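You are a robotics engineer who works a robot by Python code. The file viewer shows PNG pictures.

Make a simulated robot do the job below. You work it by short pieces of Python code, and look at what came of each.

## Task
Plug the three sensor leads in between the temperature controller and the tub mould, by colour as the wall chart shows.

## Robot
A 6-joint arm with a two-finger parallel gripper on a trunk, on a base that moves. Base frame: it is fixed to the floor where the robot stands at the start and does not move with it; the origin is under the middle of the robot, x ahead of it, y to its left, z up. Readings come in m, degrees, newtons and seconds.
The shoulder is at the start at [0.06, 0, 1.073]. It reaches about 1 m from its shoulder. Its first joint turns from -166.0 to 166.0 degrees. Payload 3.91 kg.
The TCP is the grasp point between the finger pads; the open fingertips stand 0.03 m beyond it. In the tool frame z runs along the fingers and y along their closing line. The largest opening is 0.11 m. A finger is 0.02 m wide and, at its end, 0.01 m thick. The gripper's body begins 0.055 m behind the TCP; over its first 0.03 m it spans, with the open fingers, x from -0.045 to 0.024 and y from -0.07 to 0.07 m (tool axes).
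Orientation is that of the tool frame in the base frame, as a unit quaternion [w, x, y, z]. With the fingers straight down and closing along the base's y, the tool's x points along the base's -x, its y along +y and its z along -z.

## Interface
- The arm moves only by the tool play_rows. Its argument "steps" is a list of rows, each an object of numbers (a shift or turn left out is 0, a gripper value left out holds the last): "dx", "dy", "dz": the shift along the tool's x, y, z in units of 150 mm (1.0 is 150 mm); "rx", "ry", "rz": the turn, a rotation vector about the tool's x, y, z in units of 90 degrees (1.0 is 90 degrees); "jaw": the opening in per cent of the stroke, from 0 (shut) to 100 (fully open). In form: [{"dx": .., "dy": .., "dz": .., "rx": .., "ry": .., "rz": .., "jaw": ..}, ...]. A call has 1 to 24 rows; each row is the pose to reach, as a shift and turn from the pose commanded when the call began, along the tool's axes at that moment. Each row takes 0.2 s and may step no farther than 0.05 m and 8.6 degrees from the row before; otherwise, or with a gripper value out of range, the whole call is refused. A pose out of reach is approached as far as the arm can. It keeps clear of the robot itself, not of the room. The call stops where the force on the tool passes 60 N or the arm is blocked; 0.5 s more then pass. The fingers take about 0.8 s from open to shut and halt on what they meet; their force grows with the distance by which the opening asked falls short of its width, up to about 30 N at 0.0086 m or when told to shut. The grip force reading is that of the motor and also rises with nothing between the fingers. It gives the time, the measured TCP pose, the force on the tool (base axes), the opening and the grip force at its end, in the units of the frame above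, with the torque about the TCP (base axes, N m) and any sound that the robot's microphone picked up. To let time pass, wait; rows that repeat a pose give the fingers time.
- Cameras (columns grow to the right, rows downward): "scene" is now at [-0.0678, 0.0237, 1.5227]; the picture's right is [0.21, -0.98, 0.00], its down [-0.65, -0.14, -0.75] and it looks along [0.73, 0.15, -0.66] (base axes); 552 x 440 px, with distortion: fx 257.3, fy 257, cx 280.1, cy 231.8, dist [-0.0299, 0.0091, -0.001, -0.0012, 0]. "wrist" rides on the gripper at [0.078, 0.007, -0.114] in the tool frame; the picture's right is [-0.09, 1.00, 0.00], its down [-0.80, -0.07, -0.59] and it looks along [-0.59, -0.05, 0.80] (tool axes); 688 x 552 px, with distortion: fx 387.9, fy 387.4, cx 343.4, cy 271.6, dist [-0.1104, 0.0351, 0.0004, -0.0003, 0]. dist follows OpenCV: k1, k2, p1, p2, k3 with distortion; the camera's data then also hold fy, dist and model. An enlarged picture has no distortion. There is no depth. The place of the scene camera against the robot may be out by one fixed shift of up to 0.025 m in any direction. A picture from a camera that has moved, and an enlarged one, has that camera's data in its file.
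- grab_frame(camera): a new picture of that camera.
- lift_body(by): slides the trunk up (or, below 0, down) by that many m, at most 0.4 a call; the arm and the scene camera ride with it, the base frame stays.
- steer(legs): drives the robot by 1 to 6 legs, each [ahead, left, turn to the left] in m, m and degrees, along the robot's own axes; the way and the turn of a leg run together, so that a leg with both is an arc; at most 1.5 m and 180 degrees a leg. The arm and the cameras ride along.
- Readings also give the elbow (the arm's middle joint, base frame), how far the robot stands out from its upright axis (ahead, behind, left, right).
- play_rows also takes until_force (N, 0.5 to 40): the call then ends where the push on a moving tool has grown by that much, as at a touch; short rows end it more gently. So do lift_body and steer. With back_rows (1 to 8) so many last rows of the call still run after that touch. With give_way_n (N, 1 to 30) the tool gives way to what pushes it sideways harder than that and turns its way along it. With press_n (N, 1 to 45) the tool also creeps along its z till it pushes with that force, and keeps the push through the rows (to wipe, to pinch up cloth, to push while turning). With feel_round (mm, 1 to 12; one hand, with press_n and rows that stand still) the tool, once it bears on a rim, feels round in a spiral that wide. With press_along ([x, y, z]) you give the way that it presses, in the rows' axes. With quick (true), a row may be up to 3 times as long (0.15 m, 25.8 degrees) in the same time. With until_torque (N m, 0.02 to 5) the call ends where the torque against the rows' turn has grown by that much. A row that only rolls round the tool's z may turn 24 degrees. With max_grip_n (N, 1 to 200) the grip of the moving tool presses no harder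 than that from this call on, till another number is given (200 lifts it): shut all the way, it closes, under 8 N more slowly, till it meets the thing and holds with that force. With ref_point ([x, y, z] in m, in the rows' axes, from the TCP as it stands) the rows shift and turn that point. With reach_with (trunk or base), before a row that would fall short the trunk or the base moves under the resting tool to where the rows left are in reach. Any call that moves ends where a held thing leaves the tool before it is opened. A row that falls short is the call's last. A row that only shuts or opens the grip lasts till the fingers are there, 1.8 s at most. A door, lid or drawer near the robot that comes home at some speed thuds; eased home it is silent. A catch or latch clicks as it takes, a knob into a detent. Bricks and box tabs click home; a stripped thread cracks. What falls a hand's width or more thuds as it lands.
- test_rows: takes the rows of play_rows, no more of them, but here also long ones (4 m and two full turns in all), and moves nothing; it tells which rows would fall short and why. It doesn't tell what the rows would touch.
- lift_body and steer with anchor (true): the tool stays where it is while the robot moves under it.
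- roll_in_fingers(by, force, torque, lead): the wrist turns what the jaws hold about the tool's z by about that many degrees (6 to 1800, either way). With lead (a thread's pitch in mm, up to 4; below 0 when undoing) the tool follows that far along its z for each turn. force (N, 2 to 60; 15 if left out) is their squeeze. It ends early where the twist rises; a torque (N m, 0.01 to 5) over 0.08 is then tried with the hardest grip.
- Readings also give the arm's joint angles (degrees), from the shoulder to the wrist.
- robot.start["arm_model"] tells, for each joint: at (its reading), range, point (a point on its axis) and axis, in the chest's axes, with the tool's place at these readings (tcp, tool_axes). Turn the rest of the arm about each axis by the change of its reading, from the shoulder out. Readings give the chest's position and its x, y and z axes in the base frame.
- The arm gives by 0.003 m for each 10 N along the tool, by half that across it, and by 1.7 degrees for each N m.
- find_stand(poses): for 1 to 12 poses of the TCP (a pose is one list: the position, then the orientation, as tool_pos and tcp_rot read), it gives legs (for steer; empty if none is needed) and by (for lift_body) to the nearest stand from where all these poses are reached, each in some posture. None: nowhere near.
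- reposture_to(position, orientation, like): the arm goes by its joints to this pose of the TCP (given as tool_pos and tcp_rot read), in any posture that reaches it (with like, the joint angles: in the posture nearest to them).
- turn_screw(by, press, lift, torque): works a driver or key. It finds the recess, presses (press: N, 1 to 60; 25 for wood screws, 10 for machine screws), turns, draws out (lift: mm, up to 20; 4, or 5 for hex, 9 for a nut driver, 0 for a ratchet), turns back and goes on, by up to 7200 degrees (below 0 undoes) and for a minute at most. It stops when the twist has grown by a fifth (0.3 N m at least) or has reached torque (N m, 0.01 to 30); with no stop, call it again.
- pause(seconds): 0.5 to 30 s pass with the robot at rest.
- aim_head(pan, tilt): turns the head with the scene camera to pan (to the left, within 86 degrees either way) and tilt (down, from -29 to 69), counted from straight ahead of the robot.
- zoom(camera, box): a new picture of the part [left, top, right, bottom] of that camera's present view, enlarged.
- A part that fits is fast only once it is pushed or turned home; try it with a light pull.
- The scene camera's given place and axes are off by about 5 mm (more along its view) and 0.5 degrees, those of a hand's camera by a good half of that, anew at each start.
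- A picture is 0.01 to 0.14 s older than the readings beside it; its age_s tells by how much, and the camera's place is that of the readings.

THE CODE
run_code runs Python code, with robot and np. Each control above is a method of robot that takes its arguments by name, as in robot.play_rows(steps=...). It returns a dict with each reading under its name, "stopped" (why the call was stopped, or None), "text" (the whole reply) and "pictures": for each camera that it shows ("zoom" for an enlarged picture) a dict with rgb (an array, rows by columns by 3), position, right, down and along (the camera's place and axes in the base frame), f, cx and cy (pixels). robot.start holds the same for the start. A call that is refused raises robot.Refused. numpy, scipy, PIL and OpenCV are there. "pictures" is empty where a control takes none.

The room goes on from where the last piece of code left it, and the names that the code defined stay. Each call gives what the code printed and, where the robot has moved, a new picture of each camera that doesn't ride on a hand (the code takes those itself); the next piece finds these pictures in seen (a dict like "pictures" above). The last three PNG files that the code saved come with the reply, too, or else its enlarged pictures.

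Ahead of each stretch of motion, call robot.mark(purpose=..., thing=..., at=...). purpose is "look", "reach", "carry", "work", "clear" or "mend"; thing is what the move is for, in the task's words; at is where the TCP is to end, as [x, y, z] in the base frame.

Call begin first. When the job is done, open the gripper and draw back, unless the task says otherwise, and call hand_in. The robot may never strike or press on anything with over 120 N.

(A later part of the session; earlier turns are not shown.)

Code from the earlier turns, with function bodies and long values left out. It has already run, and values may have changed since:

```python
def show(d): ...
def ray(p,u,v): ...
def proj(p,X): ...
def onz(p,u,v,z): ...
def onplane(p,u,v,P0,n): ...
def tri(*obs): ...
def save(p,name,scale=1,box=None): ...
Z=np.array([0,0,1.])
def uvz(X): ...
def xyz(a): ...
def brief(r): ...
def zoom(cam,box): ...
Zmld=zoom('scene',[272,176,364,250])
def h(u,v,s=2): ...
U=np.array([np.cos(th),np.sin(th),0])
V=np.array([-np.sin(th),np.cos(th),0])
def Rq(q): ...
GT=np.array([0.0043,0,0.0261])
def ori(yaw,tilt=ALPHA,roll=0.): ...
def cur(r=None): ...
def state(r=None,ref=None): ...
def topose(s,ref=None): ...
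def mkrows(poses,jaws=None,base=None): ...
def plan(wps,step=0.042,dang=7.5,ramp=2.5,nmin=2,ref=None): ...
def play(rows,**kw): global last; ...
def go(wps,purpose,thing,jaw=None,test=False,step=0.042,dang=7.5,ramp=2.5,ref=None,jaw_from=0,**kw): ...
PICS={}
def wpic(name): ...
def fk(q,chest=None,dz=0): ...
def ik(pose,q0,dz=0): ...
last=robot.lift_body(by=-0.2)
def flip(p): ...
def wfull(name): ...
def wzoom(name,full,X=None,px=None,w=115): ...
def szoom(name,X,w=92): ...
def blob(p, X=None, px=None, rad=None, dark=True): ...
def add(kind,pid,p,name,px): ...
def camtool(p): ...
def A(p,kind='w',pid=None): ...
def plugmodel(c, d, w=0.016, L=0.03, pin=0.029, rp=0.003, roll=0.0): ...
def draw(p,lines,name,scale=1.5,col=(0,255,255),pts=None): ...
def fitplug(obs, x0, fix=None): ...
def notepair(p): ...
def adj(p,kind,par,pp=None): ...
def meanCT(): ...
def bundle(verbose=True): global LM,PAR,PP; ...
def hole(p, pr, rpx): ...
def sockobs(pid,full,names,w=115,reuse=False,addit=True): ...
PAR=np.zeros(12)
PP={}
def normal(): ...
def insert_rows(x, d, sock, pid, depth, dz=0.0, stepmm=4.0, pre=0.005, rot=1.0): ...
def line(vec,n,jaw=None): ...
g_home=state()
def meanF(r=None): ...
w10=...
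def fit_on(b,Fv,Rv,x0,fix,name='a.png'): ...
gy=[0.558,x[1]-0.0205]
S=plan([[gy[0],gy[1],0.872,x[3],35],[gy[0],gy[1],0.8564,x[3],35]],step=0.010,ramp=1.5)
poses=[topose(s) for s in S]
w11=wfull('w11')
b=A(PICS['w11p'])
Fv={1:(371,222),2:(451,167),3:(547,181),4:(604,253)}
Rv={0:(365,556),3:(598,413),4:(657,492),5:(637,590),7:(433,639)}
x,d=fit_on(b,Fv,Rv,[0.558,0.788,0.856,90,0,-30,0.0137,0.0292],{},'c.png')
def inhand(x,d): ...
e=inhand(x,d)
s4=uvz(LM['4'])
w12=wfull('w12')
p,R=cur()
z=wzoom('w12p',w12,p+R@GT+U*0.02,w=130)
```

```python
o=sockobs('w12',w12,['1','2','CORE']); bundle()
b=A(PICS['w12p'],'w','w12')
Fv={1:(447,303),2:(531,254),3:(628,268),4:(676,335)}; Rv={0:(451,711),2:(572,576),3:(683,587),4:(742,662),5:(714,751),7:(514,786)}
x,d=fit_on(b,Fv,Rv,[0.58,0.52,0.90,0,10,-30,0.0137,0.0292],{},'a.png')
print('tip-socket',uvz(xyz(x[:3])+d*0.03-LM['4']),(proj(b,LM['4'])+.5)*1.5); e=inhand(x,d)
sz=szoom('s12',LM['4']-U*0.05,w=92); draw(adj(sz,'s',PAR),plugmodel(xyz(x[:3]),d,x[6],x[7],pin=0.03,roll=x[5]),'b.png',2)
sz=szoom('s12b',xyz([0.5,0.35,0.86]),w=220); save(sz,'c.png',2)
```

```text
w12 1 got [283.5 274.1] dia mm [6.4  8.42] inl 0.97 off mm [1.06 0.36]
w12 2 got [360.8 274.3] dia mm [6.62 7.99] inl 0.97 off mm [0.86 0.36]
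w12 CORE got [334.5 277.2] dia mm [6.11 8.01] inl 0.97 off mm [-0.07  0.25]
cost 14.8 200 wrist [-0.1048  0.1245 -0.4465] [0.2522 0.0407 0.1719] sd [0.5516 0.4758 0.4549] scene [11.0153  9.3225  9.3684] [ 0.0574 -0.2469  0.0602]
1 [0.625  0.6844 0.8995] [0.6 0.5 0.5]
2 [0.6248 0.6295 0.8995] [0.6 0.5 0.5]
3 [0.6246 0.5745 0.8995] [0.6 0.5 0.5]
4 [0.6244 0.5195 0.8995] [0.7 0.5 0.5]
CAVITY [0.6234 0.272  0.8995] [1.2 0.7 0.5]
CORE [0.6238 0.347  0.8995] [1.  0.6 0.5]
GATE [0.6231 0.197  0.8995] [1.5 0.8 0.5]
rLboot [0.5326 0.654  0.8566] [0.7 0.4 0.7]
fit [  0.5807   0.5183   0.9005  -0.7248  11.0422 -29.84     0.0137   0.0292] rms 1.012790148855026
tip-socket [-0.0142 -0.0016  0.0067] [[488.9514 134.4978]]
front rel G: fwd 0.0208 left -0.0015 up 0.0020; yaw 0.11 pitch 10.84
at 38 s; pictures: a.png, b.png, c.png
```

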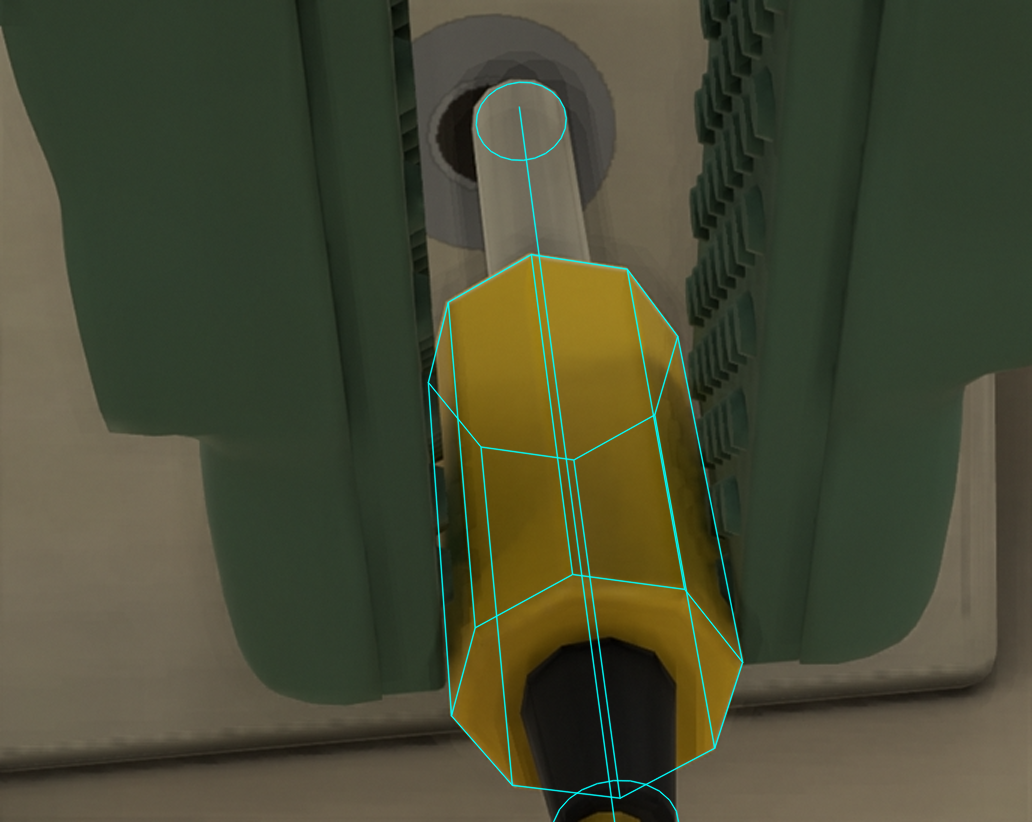

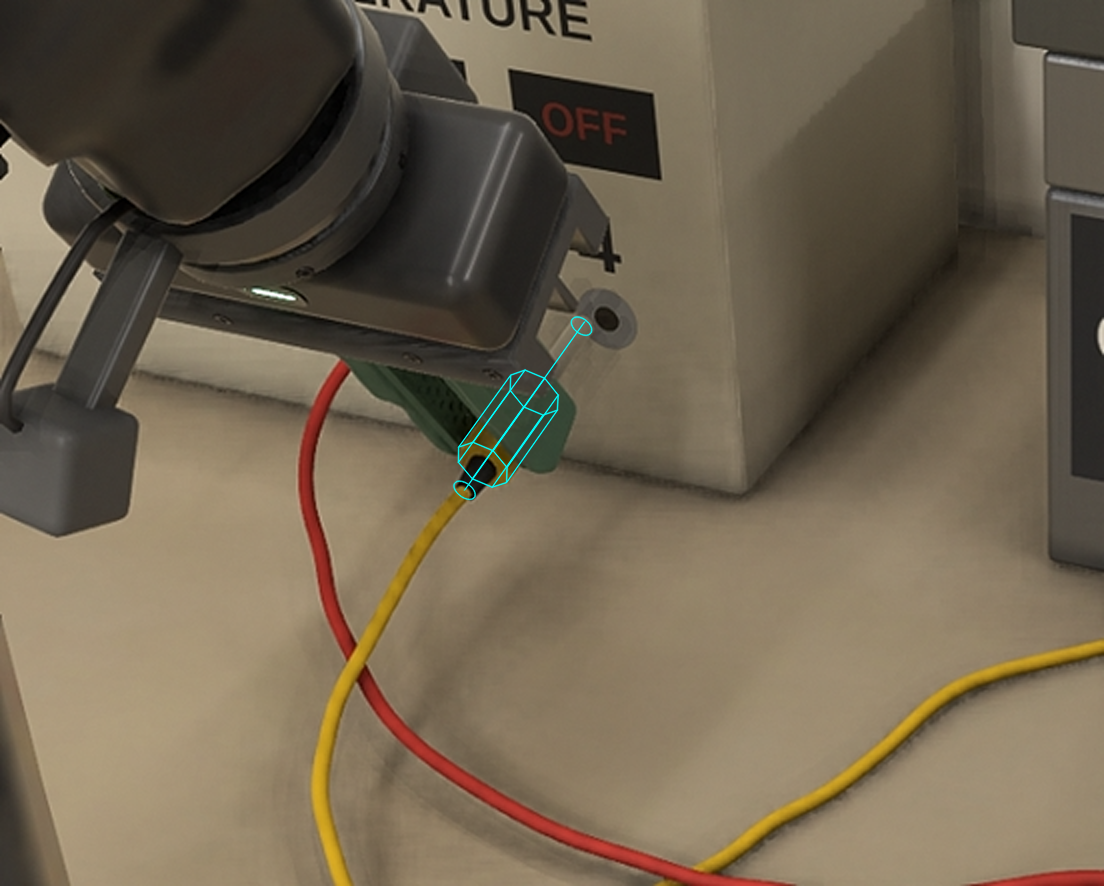

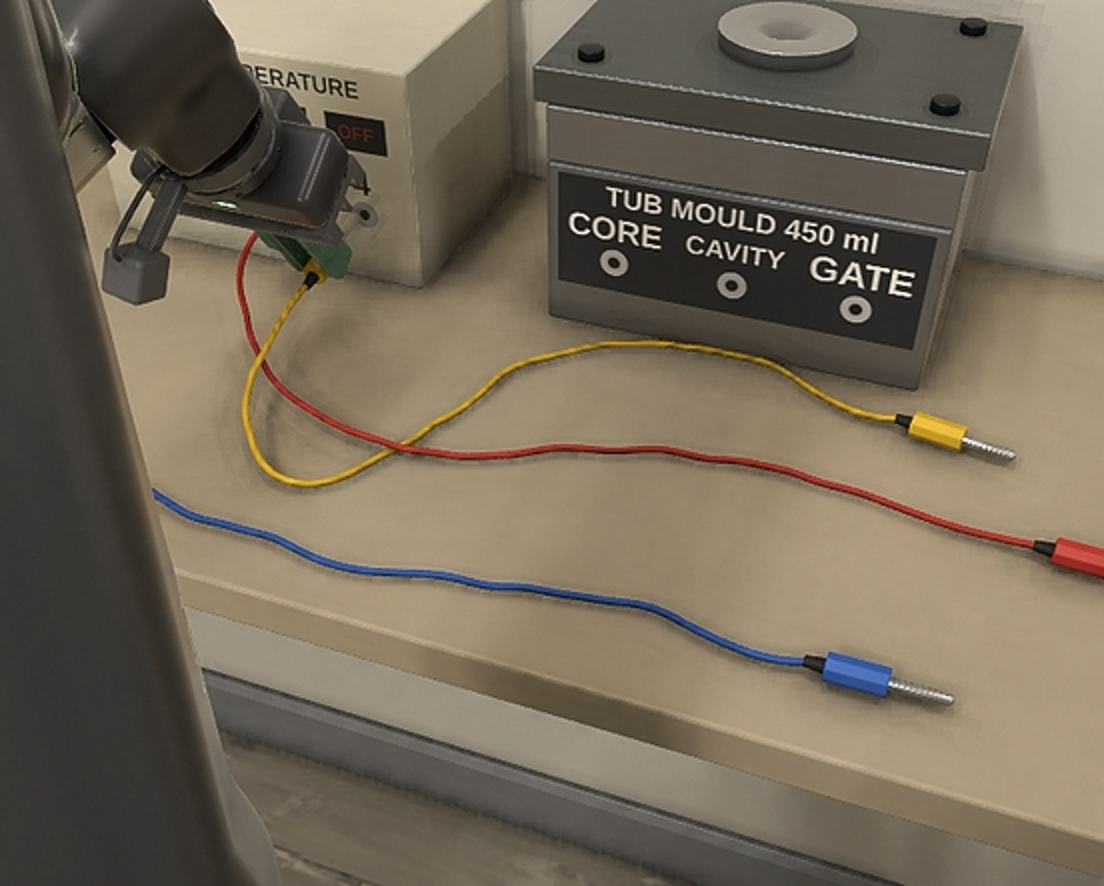

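```python
rows,poses=insert_rows(x,d,'4','w12',0.0,dz=0.0,stepmm=3,pre=0.004)
robot.mark(purpose='carry',thing='yellow lead, left plug',at=[float(v) for v in poses[2][0]])
play(rows[:3])
w13=wfull('w13'); notepair(w13); save(w13,'a.png',2)
p,R=cur(); z=wzoom('w13p',w13,p+R@GT+U*0.02,w=130); save(z,'b.png',1.5)
o=sockobs('w13',w13,['1','2','CORE']); bundle(False)
# where the plug would be if it had not moved in the grip
def carry_model(x,d,pa,pb):
    Ca=np.stack([pa['right'],pa['down'],pa['along']],1); Cb=np.stack([pb['right'],pb['down'],pb['along']],1); Q=Cb@Ca.T
    c=pb['position']+Q@(xyz(x[:3])-pa['position']); d2=Q@d; x2=x.copy(); x2[:3]=uvz(c); du=uvz(d2)
    x2[3]=np.degrees(np.arctan2(du[1],du[0])); x2[4]=np.degrees(np.arcsin(du[2])); return x2,d2
b2=A(z,'w','w13'); x2,d2=carry_model(x,d,b,b2); print(x2,uvz(xyz(x2[:3])+d2*0.03-LM['4']))
draw(b2,plugmodel(xyz(x2[:3]),d2,x[6],x[7],pin=0.03,roll=x[5]),'b.png',pts=[LM['4']])
```

```text
gap 0.014233505853075954 lateral [ 0.      0.0017 -0.0067] turn [ 0.0414 10.9738  0.4992]
{'time_s': 39.3, 'tool_pos': [0.7191, 0.2672, 0.9268], 'tcp_rot': [0.202, 0.189, 0.96, -0.045], 'force': [-0.5, 0.4, -0.1], 'ft_torque': [-0.01, -0.01, -0.01], 'opening': 0.0135, 'finger_force': 29.8, 'joint angles': [6.0, 32.5, 0.0, 77.1, -18.3, 52.5, 45.4], 'stopped': None}
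  >> ["joints allow a turn about the tool's z of: [120.0, -210.0]"]
  state [ 0.5706  0.5198  0.9012 -0.097  23.8792 -0.5754] F(uvz) [-0.6144  0.1804 -0.1   ]
w13 1 got [214.9 263.2] dia mm [5.57 8.82] inl 0.89 off mm [ 0.96 -0.86]
w13 2 got [359.3 262.9] dia mm [5.91 8.21] inl 0.86 off mm [ 0.64 -0.81]
w13 CORE got [347.3 268.9] dia mm [5.34 8.54] inl 0.96 off mm [ 0.31 -0.69]
cost 15.6 212 wrist [-0.2506  0.0631 -0.4721] [0.2586 0.0905 0.1558] sd [0.5051 0.4729 0.4316] scene [11.4297  9.3158  9.4313] [ 0.0655 -0.2647  0.0372]
[  0.5908   0.5198   0.8994   0.0789  -0.2786 -29.84     0.0137   0.0292] [-0.0037  0.0003 -0.0003]
at 39 s; pictures: scene, a.png, b.png
```

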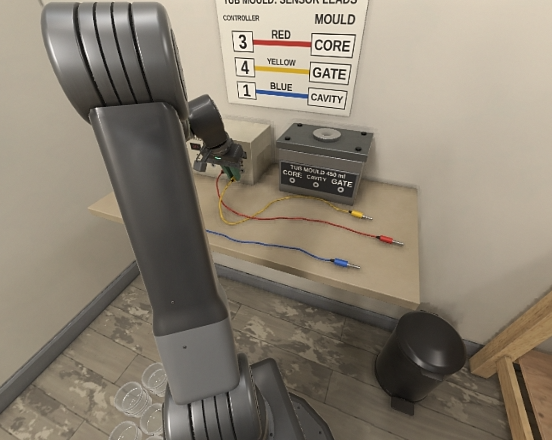

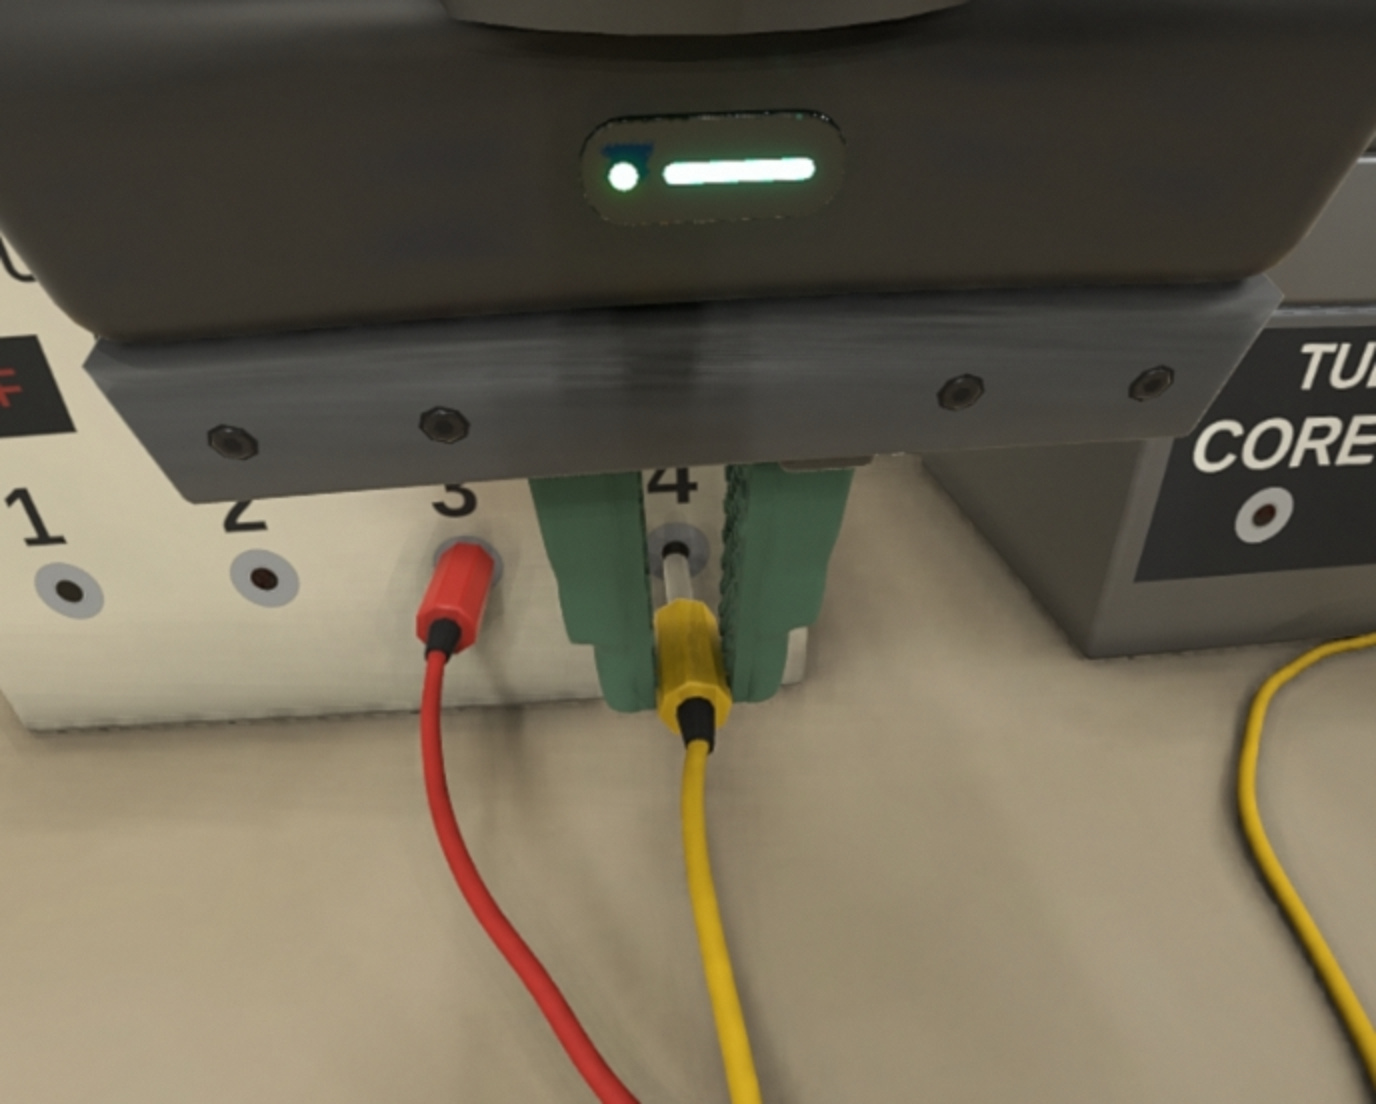

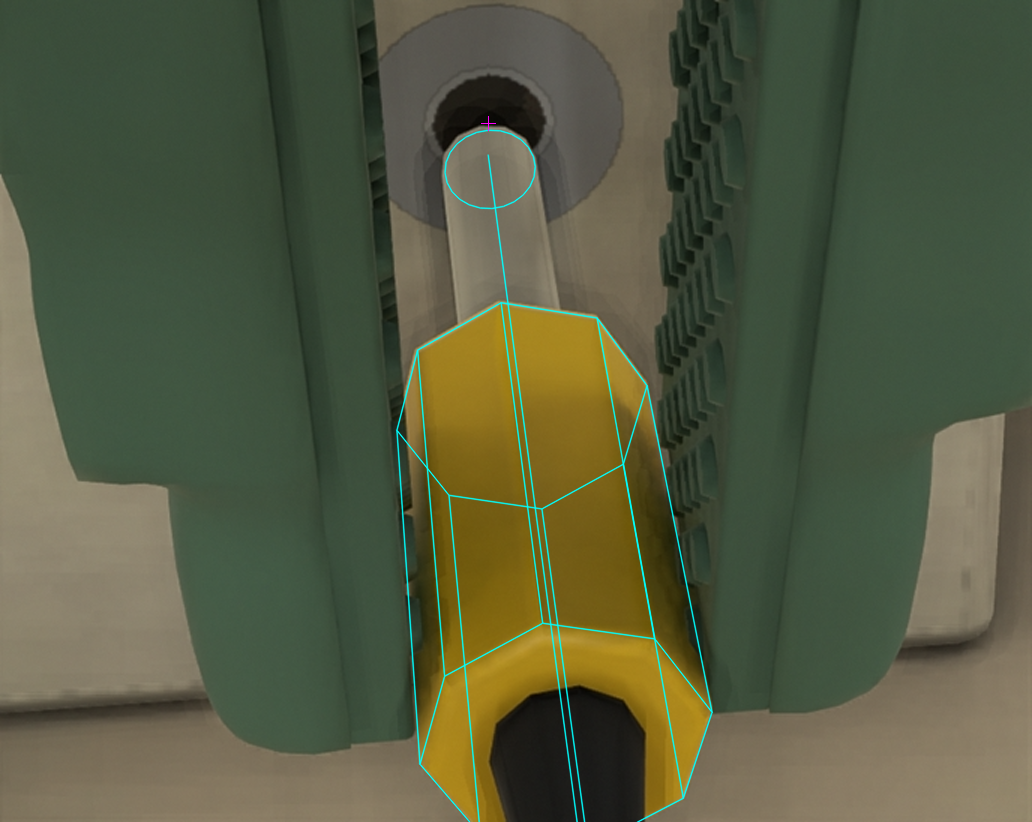

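```python
def push(x,d,sock,pid,thing,over=0.0045,stepmm=4.,limit=22,dz=0.):
    global g_home
    n=normal(); s0=state(); gap0=(LM[sock]-xyz(x[:3]))@n
    rows,poses=insert_rows(x,d,sock,pid,over,dz=dz,stepmm=stepmm,pre=0.003)
    if gap0<0.036: rows=rows[2:]
    robot.mark(purpose='work',thing=thing,at=[float(v) for v in poses[-1][0]-n*over])
    play(rows,until_force=limit); g_home=state()
    print('advance',round(g_home[0]-s0[0],4),'of',round(gap0,4)); return 'snap' in last['text'] and g_home[0]-s0[0]>gap0-0.003
def pull(thing,k=2400.,want=4.0):
    n=normal(); f=-uvz(last['force'])[0]; back=(max(f,0)+want)/k
    robot.mark(purpose='work',thing=thing+' (light pull)',at=[float(v) for v in cur()[0]-n*0.0003])
    rows=line(-n*back,2); play(rows+rows[-1:]*2); print('pull',meanF(),'moved',state()[0]-g_home[0])
    return meanF()[0]>1.5 and state()[0]-g_home[0]>-0.002
ok=push(x2,d2,'4','w13','yellow lead into controller socket 4')
if ok: ok=pull('yellow lead in controller socket 4')
print(ok)
w14=wfull('w14'); notepair(w14); p,R=cur(); z=wzoom('w14p',w14,p+R@GT+U*0.012,w=130); save(z,'a.png',1.5)
sz=szoom('s14',xyz([0.55,0.15,0.856]),w=92); save(sz,'b.png',2)
```

```text
gap 0.0037487130405114573 lateral [-0.     -0.0003  0.0003] turn [-0.0009 -0.2786 -0.2642]
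{'time_s': 41.8, 'tool_pos': [0.7487, 0.254, 0.928], 'tcp_rot': [0.198, 0.192, 0.96, -0.045], 'force': [-12.9, 3.9, -1.7], 'ft_torque': [0.12, 0.34, -0.04], 'opening': 0.0135, 'finger_force': 29.8, 'joint angles': [8.1, 36.4, 0.0, 70.4, -16.6, 55.1, 42.1], 'stopped': None}
  >> ["joints allow a turn about the tool's z of: [130.0, -210.0]", 'heard: snap']
  state [ 0.6028  0.5188  0.9023 -0.4431 23.4272 -0.5942] F(uvz) [-13.4151  -1.2867  -1.7   ]
advance 0.0322 of 0.0337
{'time_s': 42.6, 'tool_pos': [0.7494, 0.2542, 0.9269], 'tcp_rot': [0.205, 0.191, 0.959, -0.044], 'force': [3.7, -1.2, -1.2], 'ft_torque': [0.01, -0.06, 0.01], 'opening': 0.0135, 'finger_force': 30.1, 'joint angles': [7.9, 35.8, 0.0, 71.8, -17.5, 53.6, 43.1], 'stopped': None}
  >> ['mean force: [3.51, -1.61, -0.66]', "joints allow a turn about the tool's z of: [130.0, -210.0]"]
  state [ 0.6037  0.5194  0.9013 -0.3026 24.202  -0.3484] F(uvz) [ 3.8786  0.2937 -1.2   ]
pull [ 3.8584 -0.1577 -0.66  ] moved 0.0009194712625694157
True
at 43 s; pictures: scene, a.png, b.png
```

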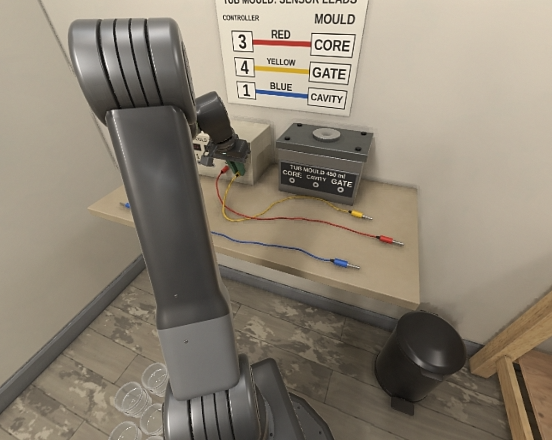

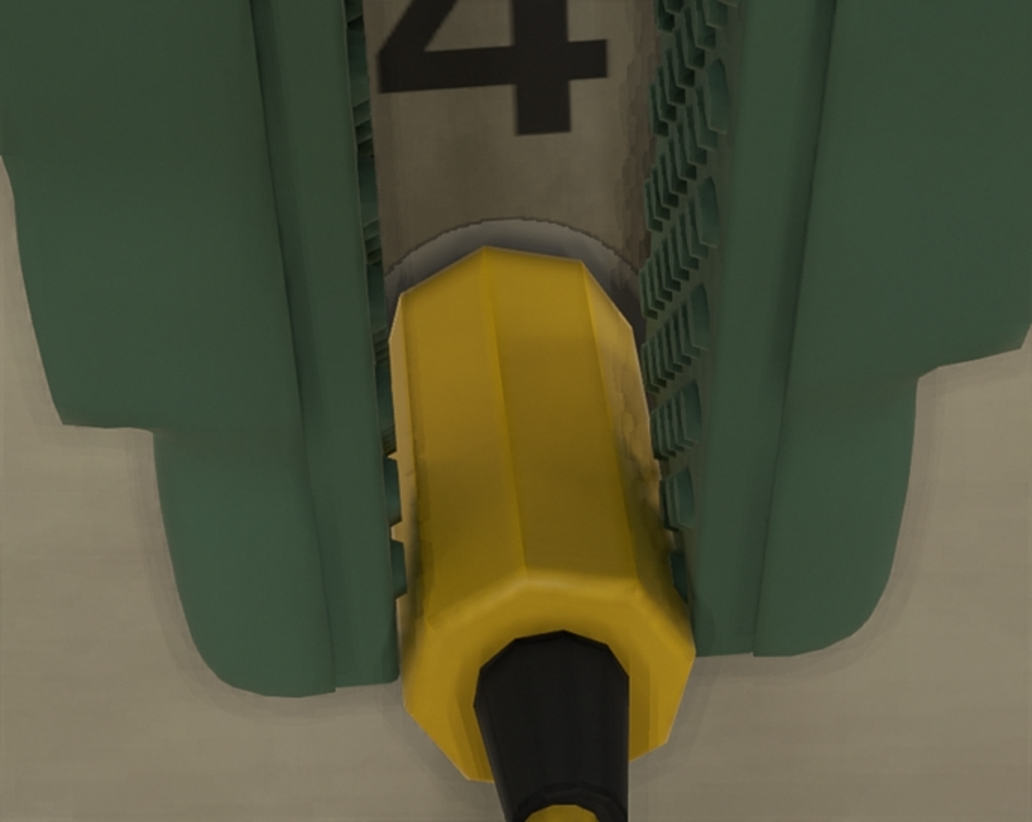

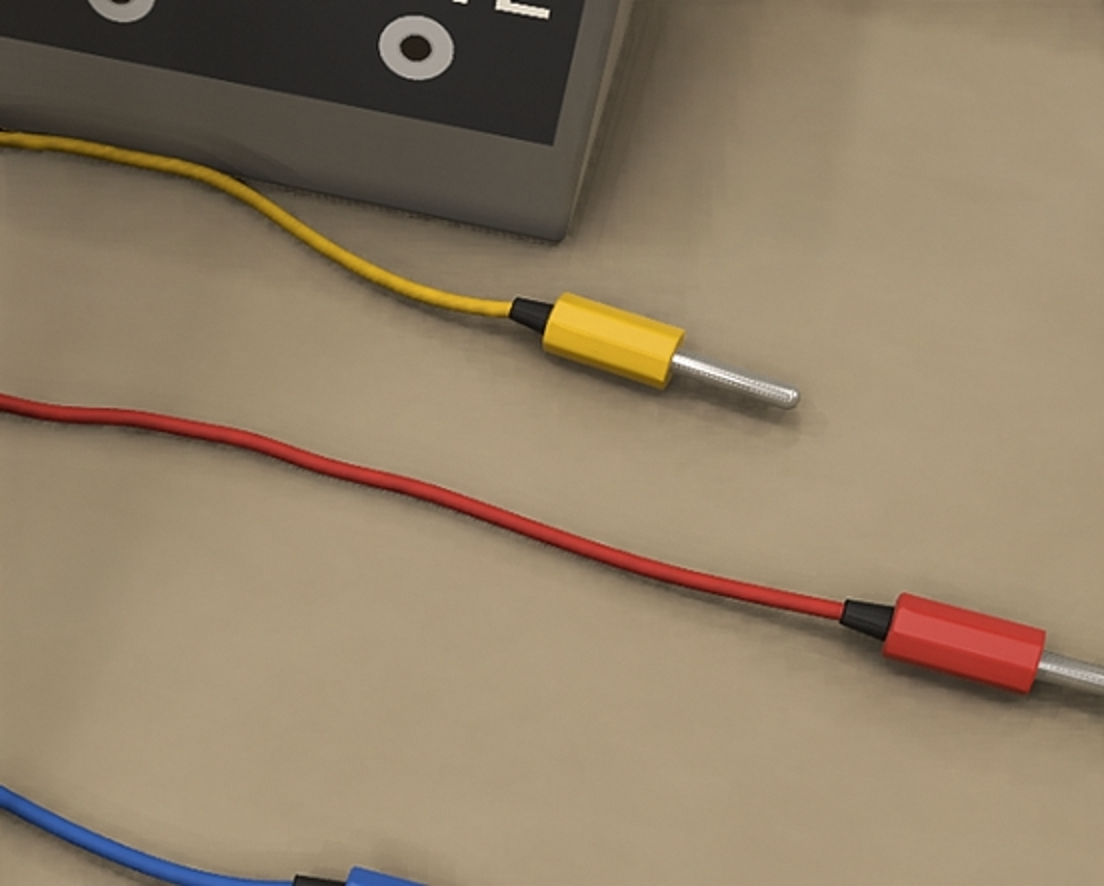

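```python
def fromscene(sz,boot,tip):
    a=adj(sz,'s',PAR,PP['s2']); X0=uvz(onz(a,*h(*boot),0.8565)); X1=uvz(onz(a,*h(*tip),0.8565)); dd=X1-X0; L=np.linalg.norm(dd); dd/=L
    out=(X0+dd*0.040,np.degrees(np.arctan2(dd[1],dd[0]))); print('front',out,'len',L); return out
f,yaw=fromscene(sz,(511,308),(800,399))
def release(thing):
    n=normal(); p,R=cur(); robot.mark(purpose='clear',thing=thing,at=[float(v) for v in p-n*0.02+Z*0.027])
    play(mkrows([(p+n*0.001,R),(p+n*0.001,R),(p+n*0.0005,R),(p-n*0.004+Z*0.006,R),(p-n*0.02+Z*0.027,R)],[20,30,30,30,30]))
release('yellow lead, left plug')
gu=0.550; hj=min(100,(2*(f[0]-gu+0.0075+0.005))/0.11*100); print(hj)
go([[0.545,0.46,0.955,-14,30],[0.530,0.25,0.95,-62,35],[0.543,f[1]+0.035,0.91,yaw+3,35],[gu,f[1]+0.0195,0.888,yaw,35]],'reach','yellow lead, right plug',jaw=hj,jaw_from=6,step=0.04,dang=7.5)
w15=wfull('w15'); notepair(w15); save(w15,'a.png',2)
z=wzoom('w15p',w15,xyz(f),w=130); save(z,'b.png',1.5)
sz=szoom('s15',cur()[0]+Z*0.08+V*0.06,w=150); save(sz,'c.png',2)
```

```text
front (array([0.5786, 0.1202, 0.8565]), np.float64(-99.43804863218651)) len 0.07029565737104121
{'time_s': 45.3, 'tool_pos': [0.7269, 0.2633, 0.9549], 'tcp_rot': [0.205, 0.191, 0.959, -0.045], 'force': [0.6, -0.1, -0.8], 'ft_torque': [0.01, 0.0, -0.01], 'opening': 0.0326, 'finger_force': 0.0, 'joint angles': [6.5, 32.2, 0.0, 72.8, -17.4, 56.6, 43.6], 'stopped': None}
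  >> ["joints allow a turn about the tool's z of: [130.0, -210.0]"]
  state [ 0.5794  0.5192  0.9293 -0.3263 24.2241 -0.4583] F(uvz) [ 0.5931  0.1352 -0.8   ]
74.68098244225116
{'time_s': 49.2, 'tool_pos': [0.5696, -0.0698, 0.9099], 'tcp_rot': [0.147, 0.833, 0.465, -0.263], 'force': [0.3, -0.8, -0.9], 'ft_torque': [0.0, -0.03, 0.0], 'opening': 0.0819, 'finger_force': 0.1, 'joint angles': [36.3, 37.6, 0.0, 77.8, -34.4, 77.7, 117.3], 'stopped': None}
  >> ["joints allow a turn about the tool's z of: [50.0, -290.0]"]
  state [  0.5516   0.1402   0.8861 -99.3518  35.0545   0.0179] F(uvz) [ 0.5811 -0.6263 -0.9   ]
at 49 s; pictures: scene, a.png, b.png, c.png
```

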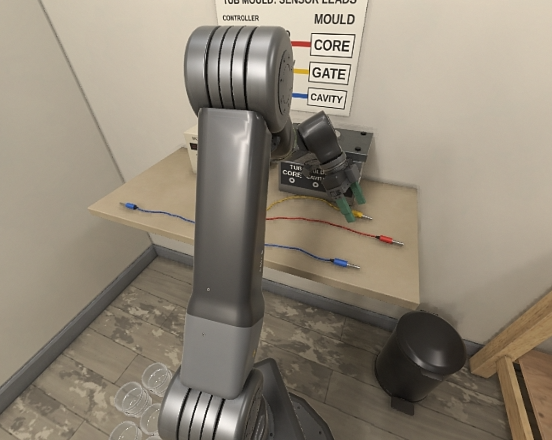

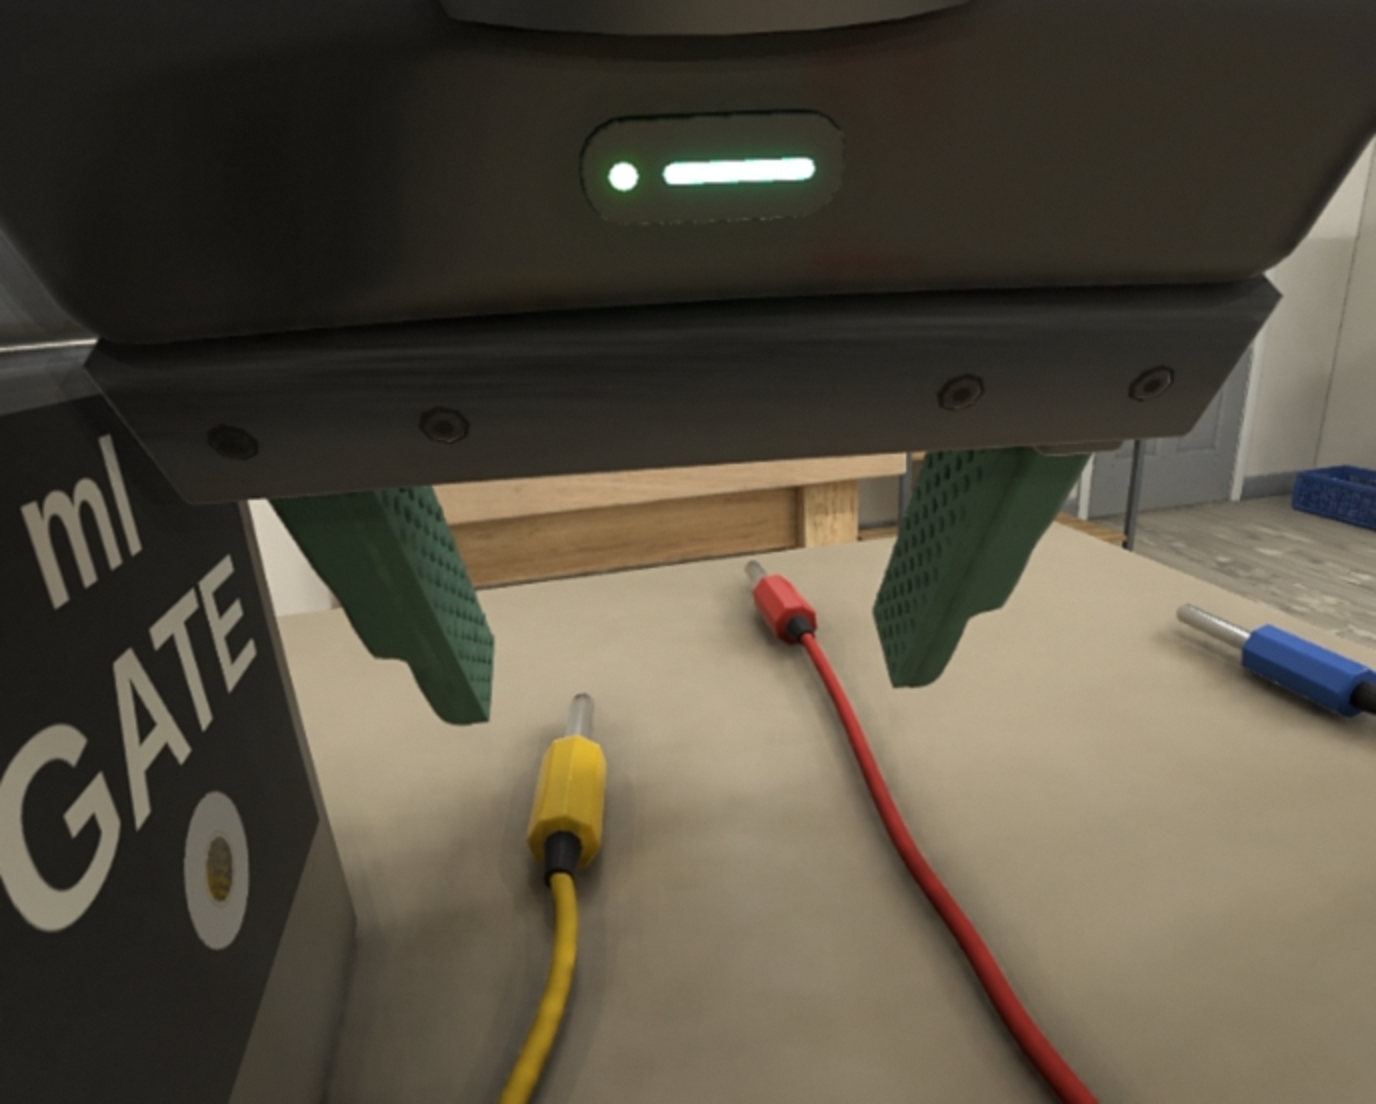

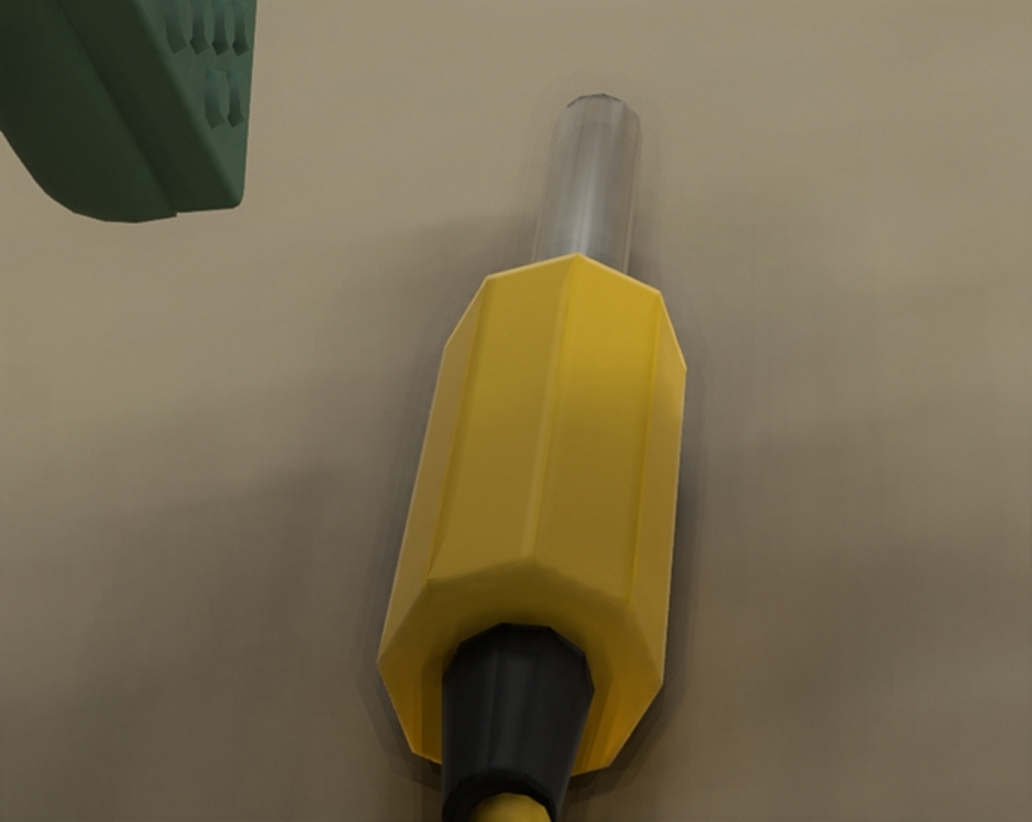

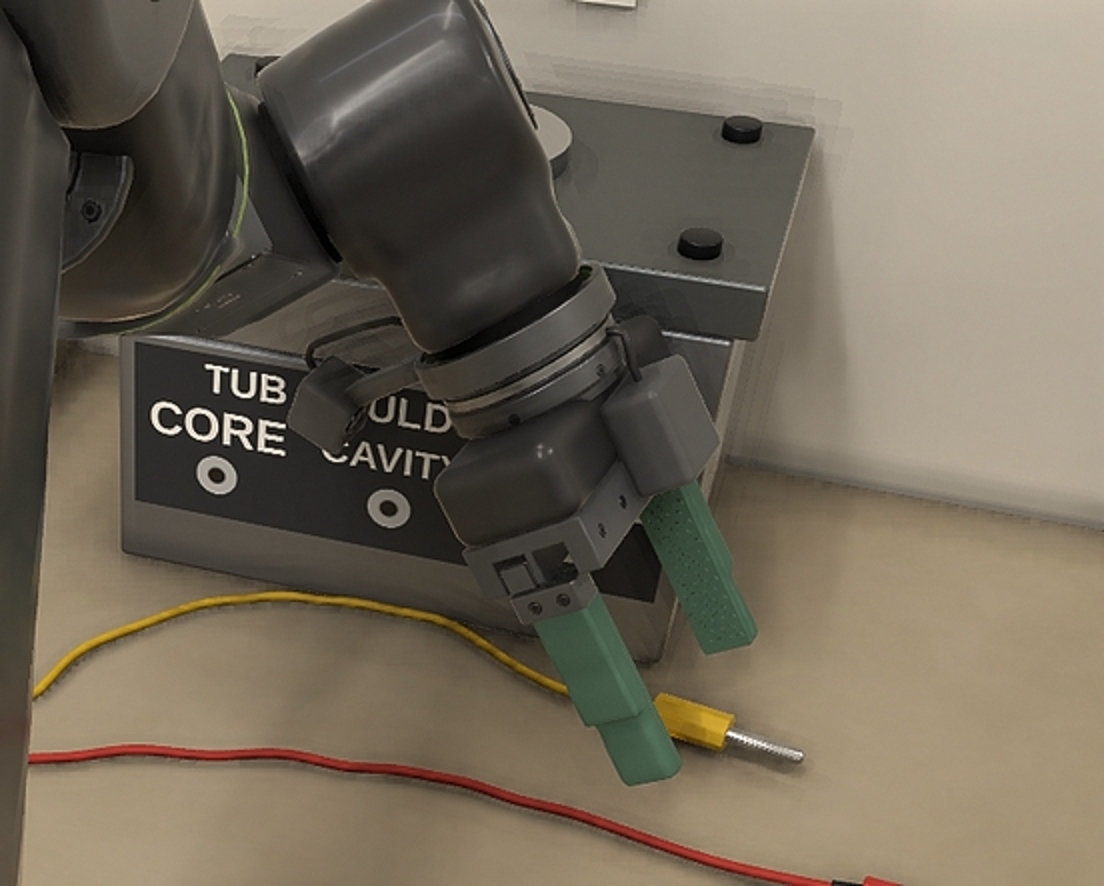

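```python
b=A(PICS['w15p'])
x,d=fit_on(b,{0:(444,352),1:(487,278),2:(578,253),3:(660,292),4:(686,368)},{0:(377,663),1:(429,582),2:(530,557),3:(629,601),4:(663,680),5:(611,767),7:(413,752)},[0.579,0.12,0.856,-99,0,-20,0.0137,0.0292],{4:(0,0.2)})
a=A(w15)
for q in [(808,638),(850,720),(880,795),(915,870),(960,930),(1010,1015),(1080,1100)]: print('red',uvz(onz(a,*h(*q),0.8512)))
for q in [(562,880),(565,950),(545,1035),(518,1100)]: print('yel',uvz(onz(a,*h(*q),0.8512)))
print('GATE',proj(a,LM['GATE'])*2, uvz(onplane(a,*h(220,870),LM['GATE'],V)))
s_=adj(PICS['s15'],'s',PAR,PP['s2']); print(proj(s_,[LM['CORE'],LM['CAVITY']])*2+.5)
# mould top plate corners from the two head views
for n_,q1,q2 in [('TR front',(974,469),(767,289)),('TR back',(1059,160),(815,127))]:
    X,e=tri((A(Zmld,'s','s1'),*h(*q1)),(s_,*h(*q2))); print(n_,uvz(X),e)
def corners(s):
    p,R=topose(s); P=np.array([[xx,0.055,zz] for xx in (-0.022,0.022) for zz in (-0.055,-0.115)]); return np.array([uvz(p+R@k) for k in P])
print(corners(state()))
```

```text
fit [   0.5761    0.1192    0.8573 -100.3065   -0.1411  -11.8819    0.0137    0.0292] rms 1.1481784277251028
red [0.4945 0.062  0.8512]
red [0.5034 0.1136 0.8512]
red [0.5108 0.1457 0.8512]
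red [0.5154 0.17   0.8512]
red [0.5154 0.1865 0.8512]
red [0.5175 0.2046 0.8512]
red [0.5165 0.2199 0.8512]
yel [0.5825 0.1517 0.8512]
yel [0.5837 0.17   0.8512]
yel [0.5885 0.1868 0.8512]
yel [0.5932 0.1969 0.8512]
GATE [[199.5977 876.8761]] [0.621  0.1969 0.9001]
[[216.7352 474.9735]
 [388.7715 508.0285]]
TR front [0.6264 0.1448 1.0146] [0.00025529842832644484, 0.00025529842832636916]
TR back [0.7816 0.1441 1.0166] [8.858745664431883e-05, 8.858745664425255e-05]
[[0.6099 0.156  0.9676]
 [0.6155 0.19   1.0167]
 [0.6158 0.1916 0.9423]
 [0.6214 0.2256 0.9914]]
at 49 s; pictures: a.png
```

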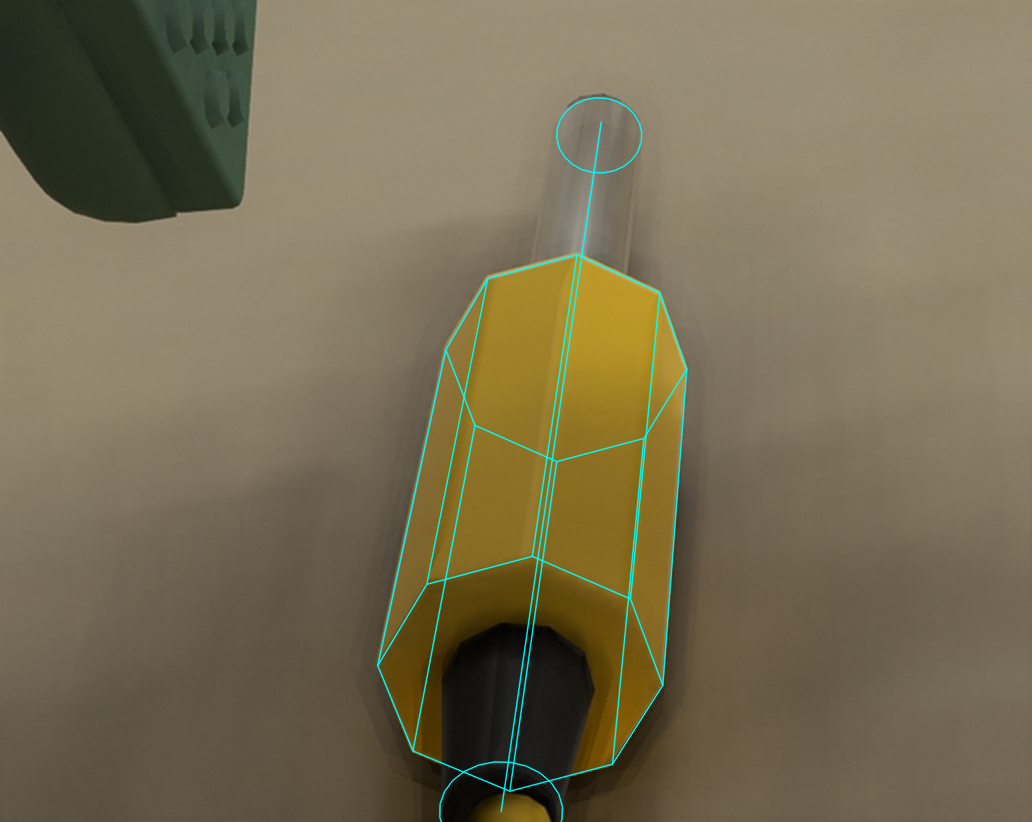

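```python
gy=[0.559,x[1]+0.0185]
S=plan([[0.557,gy[1]+0.0005,0.874,-90.5,35],[gy[0],gy[1],0.866,-89,35],[gy[0],gy[1],x[2]+0.0007,-89,35]],step=0.009,dang=4,ramp=1.5)
print(np.array([corners(s)[:,0].max() for s in S]))
poses=[topose(s) for s in S]
robot.mark(purpose='reach',thing='yellow lead, right plug',at=[float(v) for v in poses[-1][0]])
play(mkrows(poses,[61]*len(S)))
w16=wfull('w16'); save(w16,'c.png',2)
if np.linalg.norm(last['force'])<4:
    play([{'jaw':j} for j in (50,40,30,20,0)])
    w17=wfull('w17'); notepair(w17); p,R=cur(); z=wzoom('w17p',w17,p+R@GT-V*0.008,w=130); save(z,'a.png',1.5); save(w17,'b.png',2)
```

```text
[0.6201 0.6167 0.6134 0.6134 0.6136 0.6136]
{'time_s': 50.8, 'tool_pos': [0.5735, -0.0745, 0.8824], 'tcp_rot': [0.168, 0.788, 0.538, -0.247], 'force': [0.9, -0.1, 0.5], 'ft_torque': [0.01, 0.0, 0.03], 'opening': 0.0669, 'finger_force': 0.0, 'joint angles': [36.5, 37.7, 0.0, 83.3, -38.0, 67.7, 112.7], 'stopped': None}
  >> ["joints allow a turn about the tool's z of: [60.0, -280.0]"]
  state [  0.559    0.1373   0.8585 -89.0721  34.7681  -0.0575] F(uvz) [0.8706 0.249  0.5   ]
{'time_s': 52.4, 'tool_pos': [0.5714, -0.0741, 0.8827], 'tcp_rot': [0.168, 0.789, 0.538, -0.246], 'force': [-0.9, -0.9, 0.4], 'ft_torque': [0.02, -0.01, 0.0], 'opening': 0.0137, 'finger_force': 30.0, 'joint angles': [36.6, 37.6, 0.0, 83.3, -37.8, 67.6, 112.5], 'stopped': None}
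  >> ['mean force: [0.03, 0.1, 0.11]', "joints allow a turn about the tool's z of: [60.0, -280.0]"]
  state [  0.557    0.137    0.8588 -89.1145  34.6495   0.0234] F(uvz) [-0.4912 -1.1742  0.4   ]
at 52 s; pictures: scene, c.png, a.png, b.png
```

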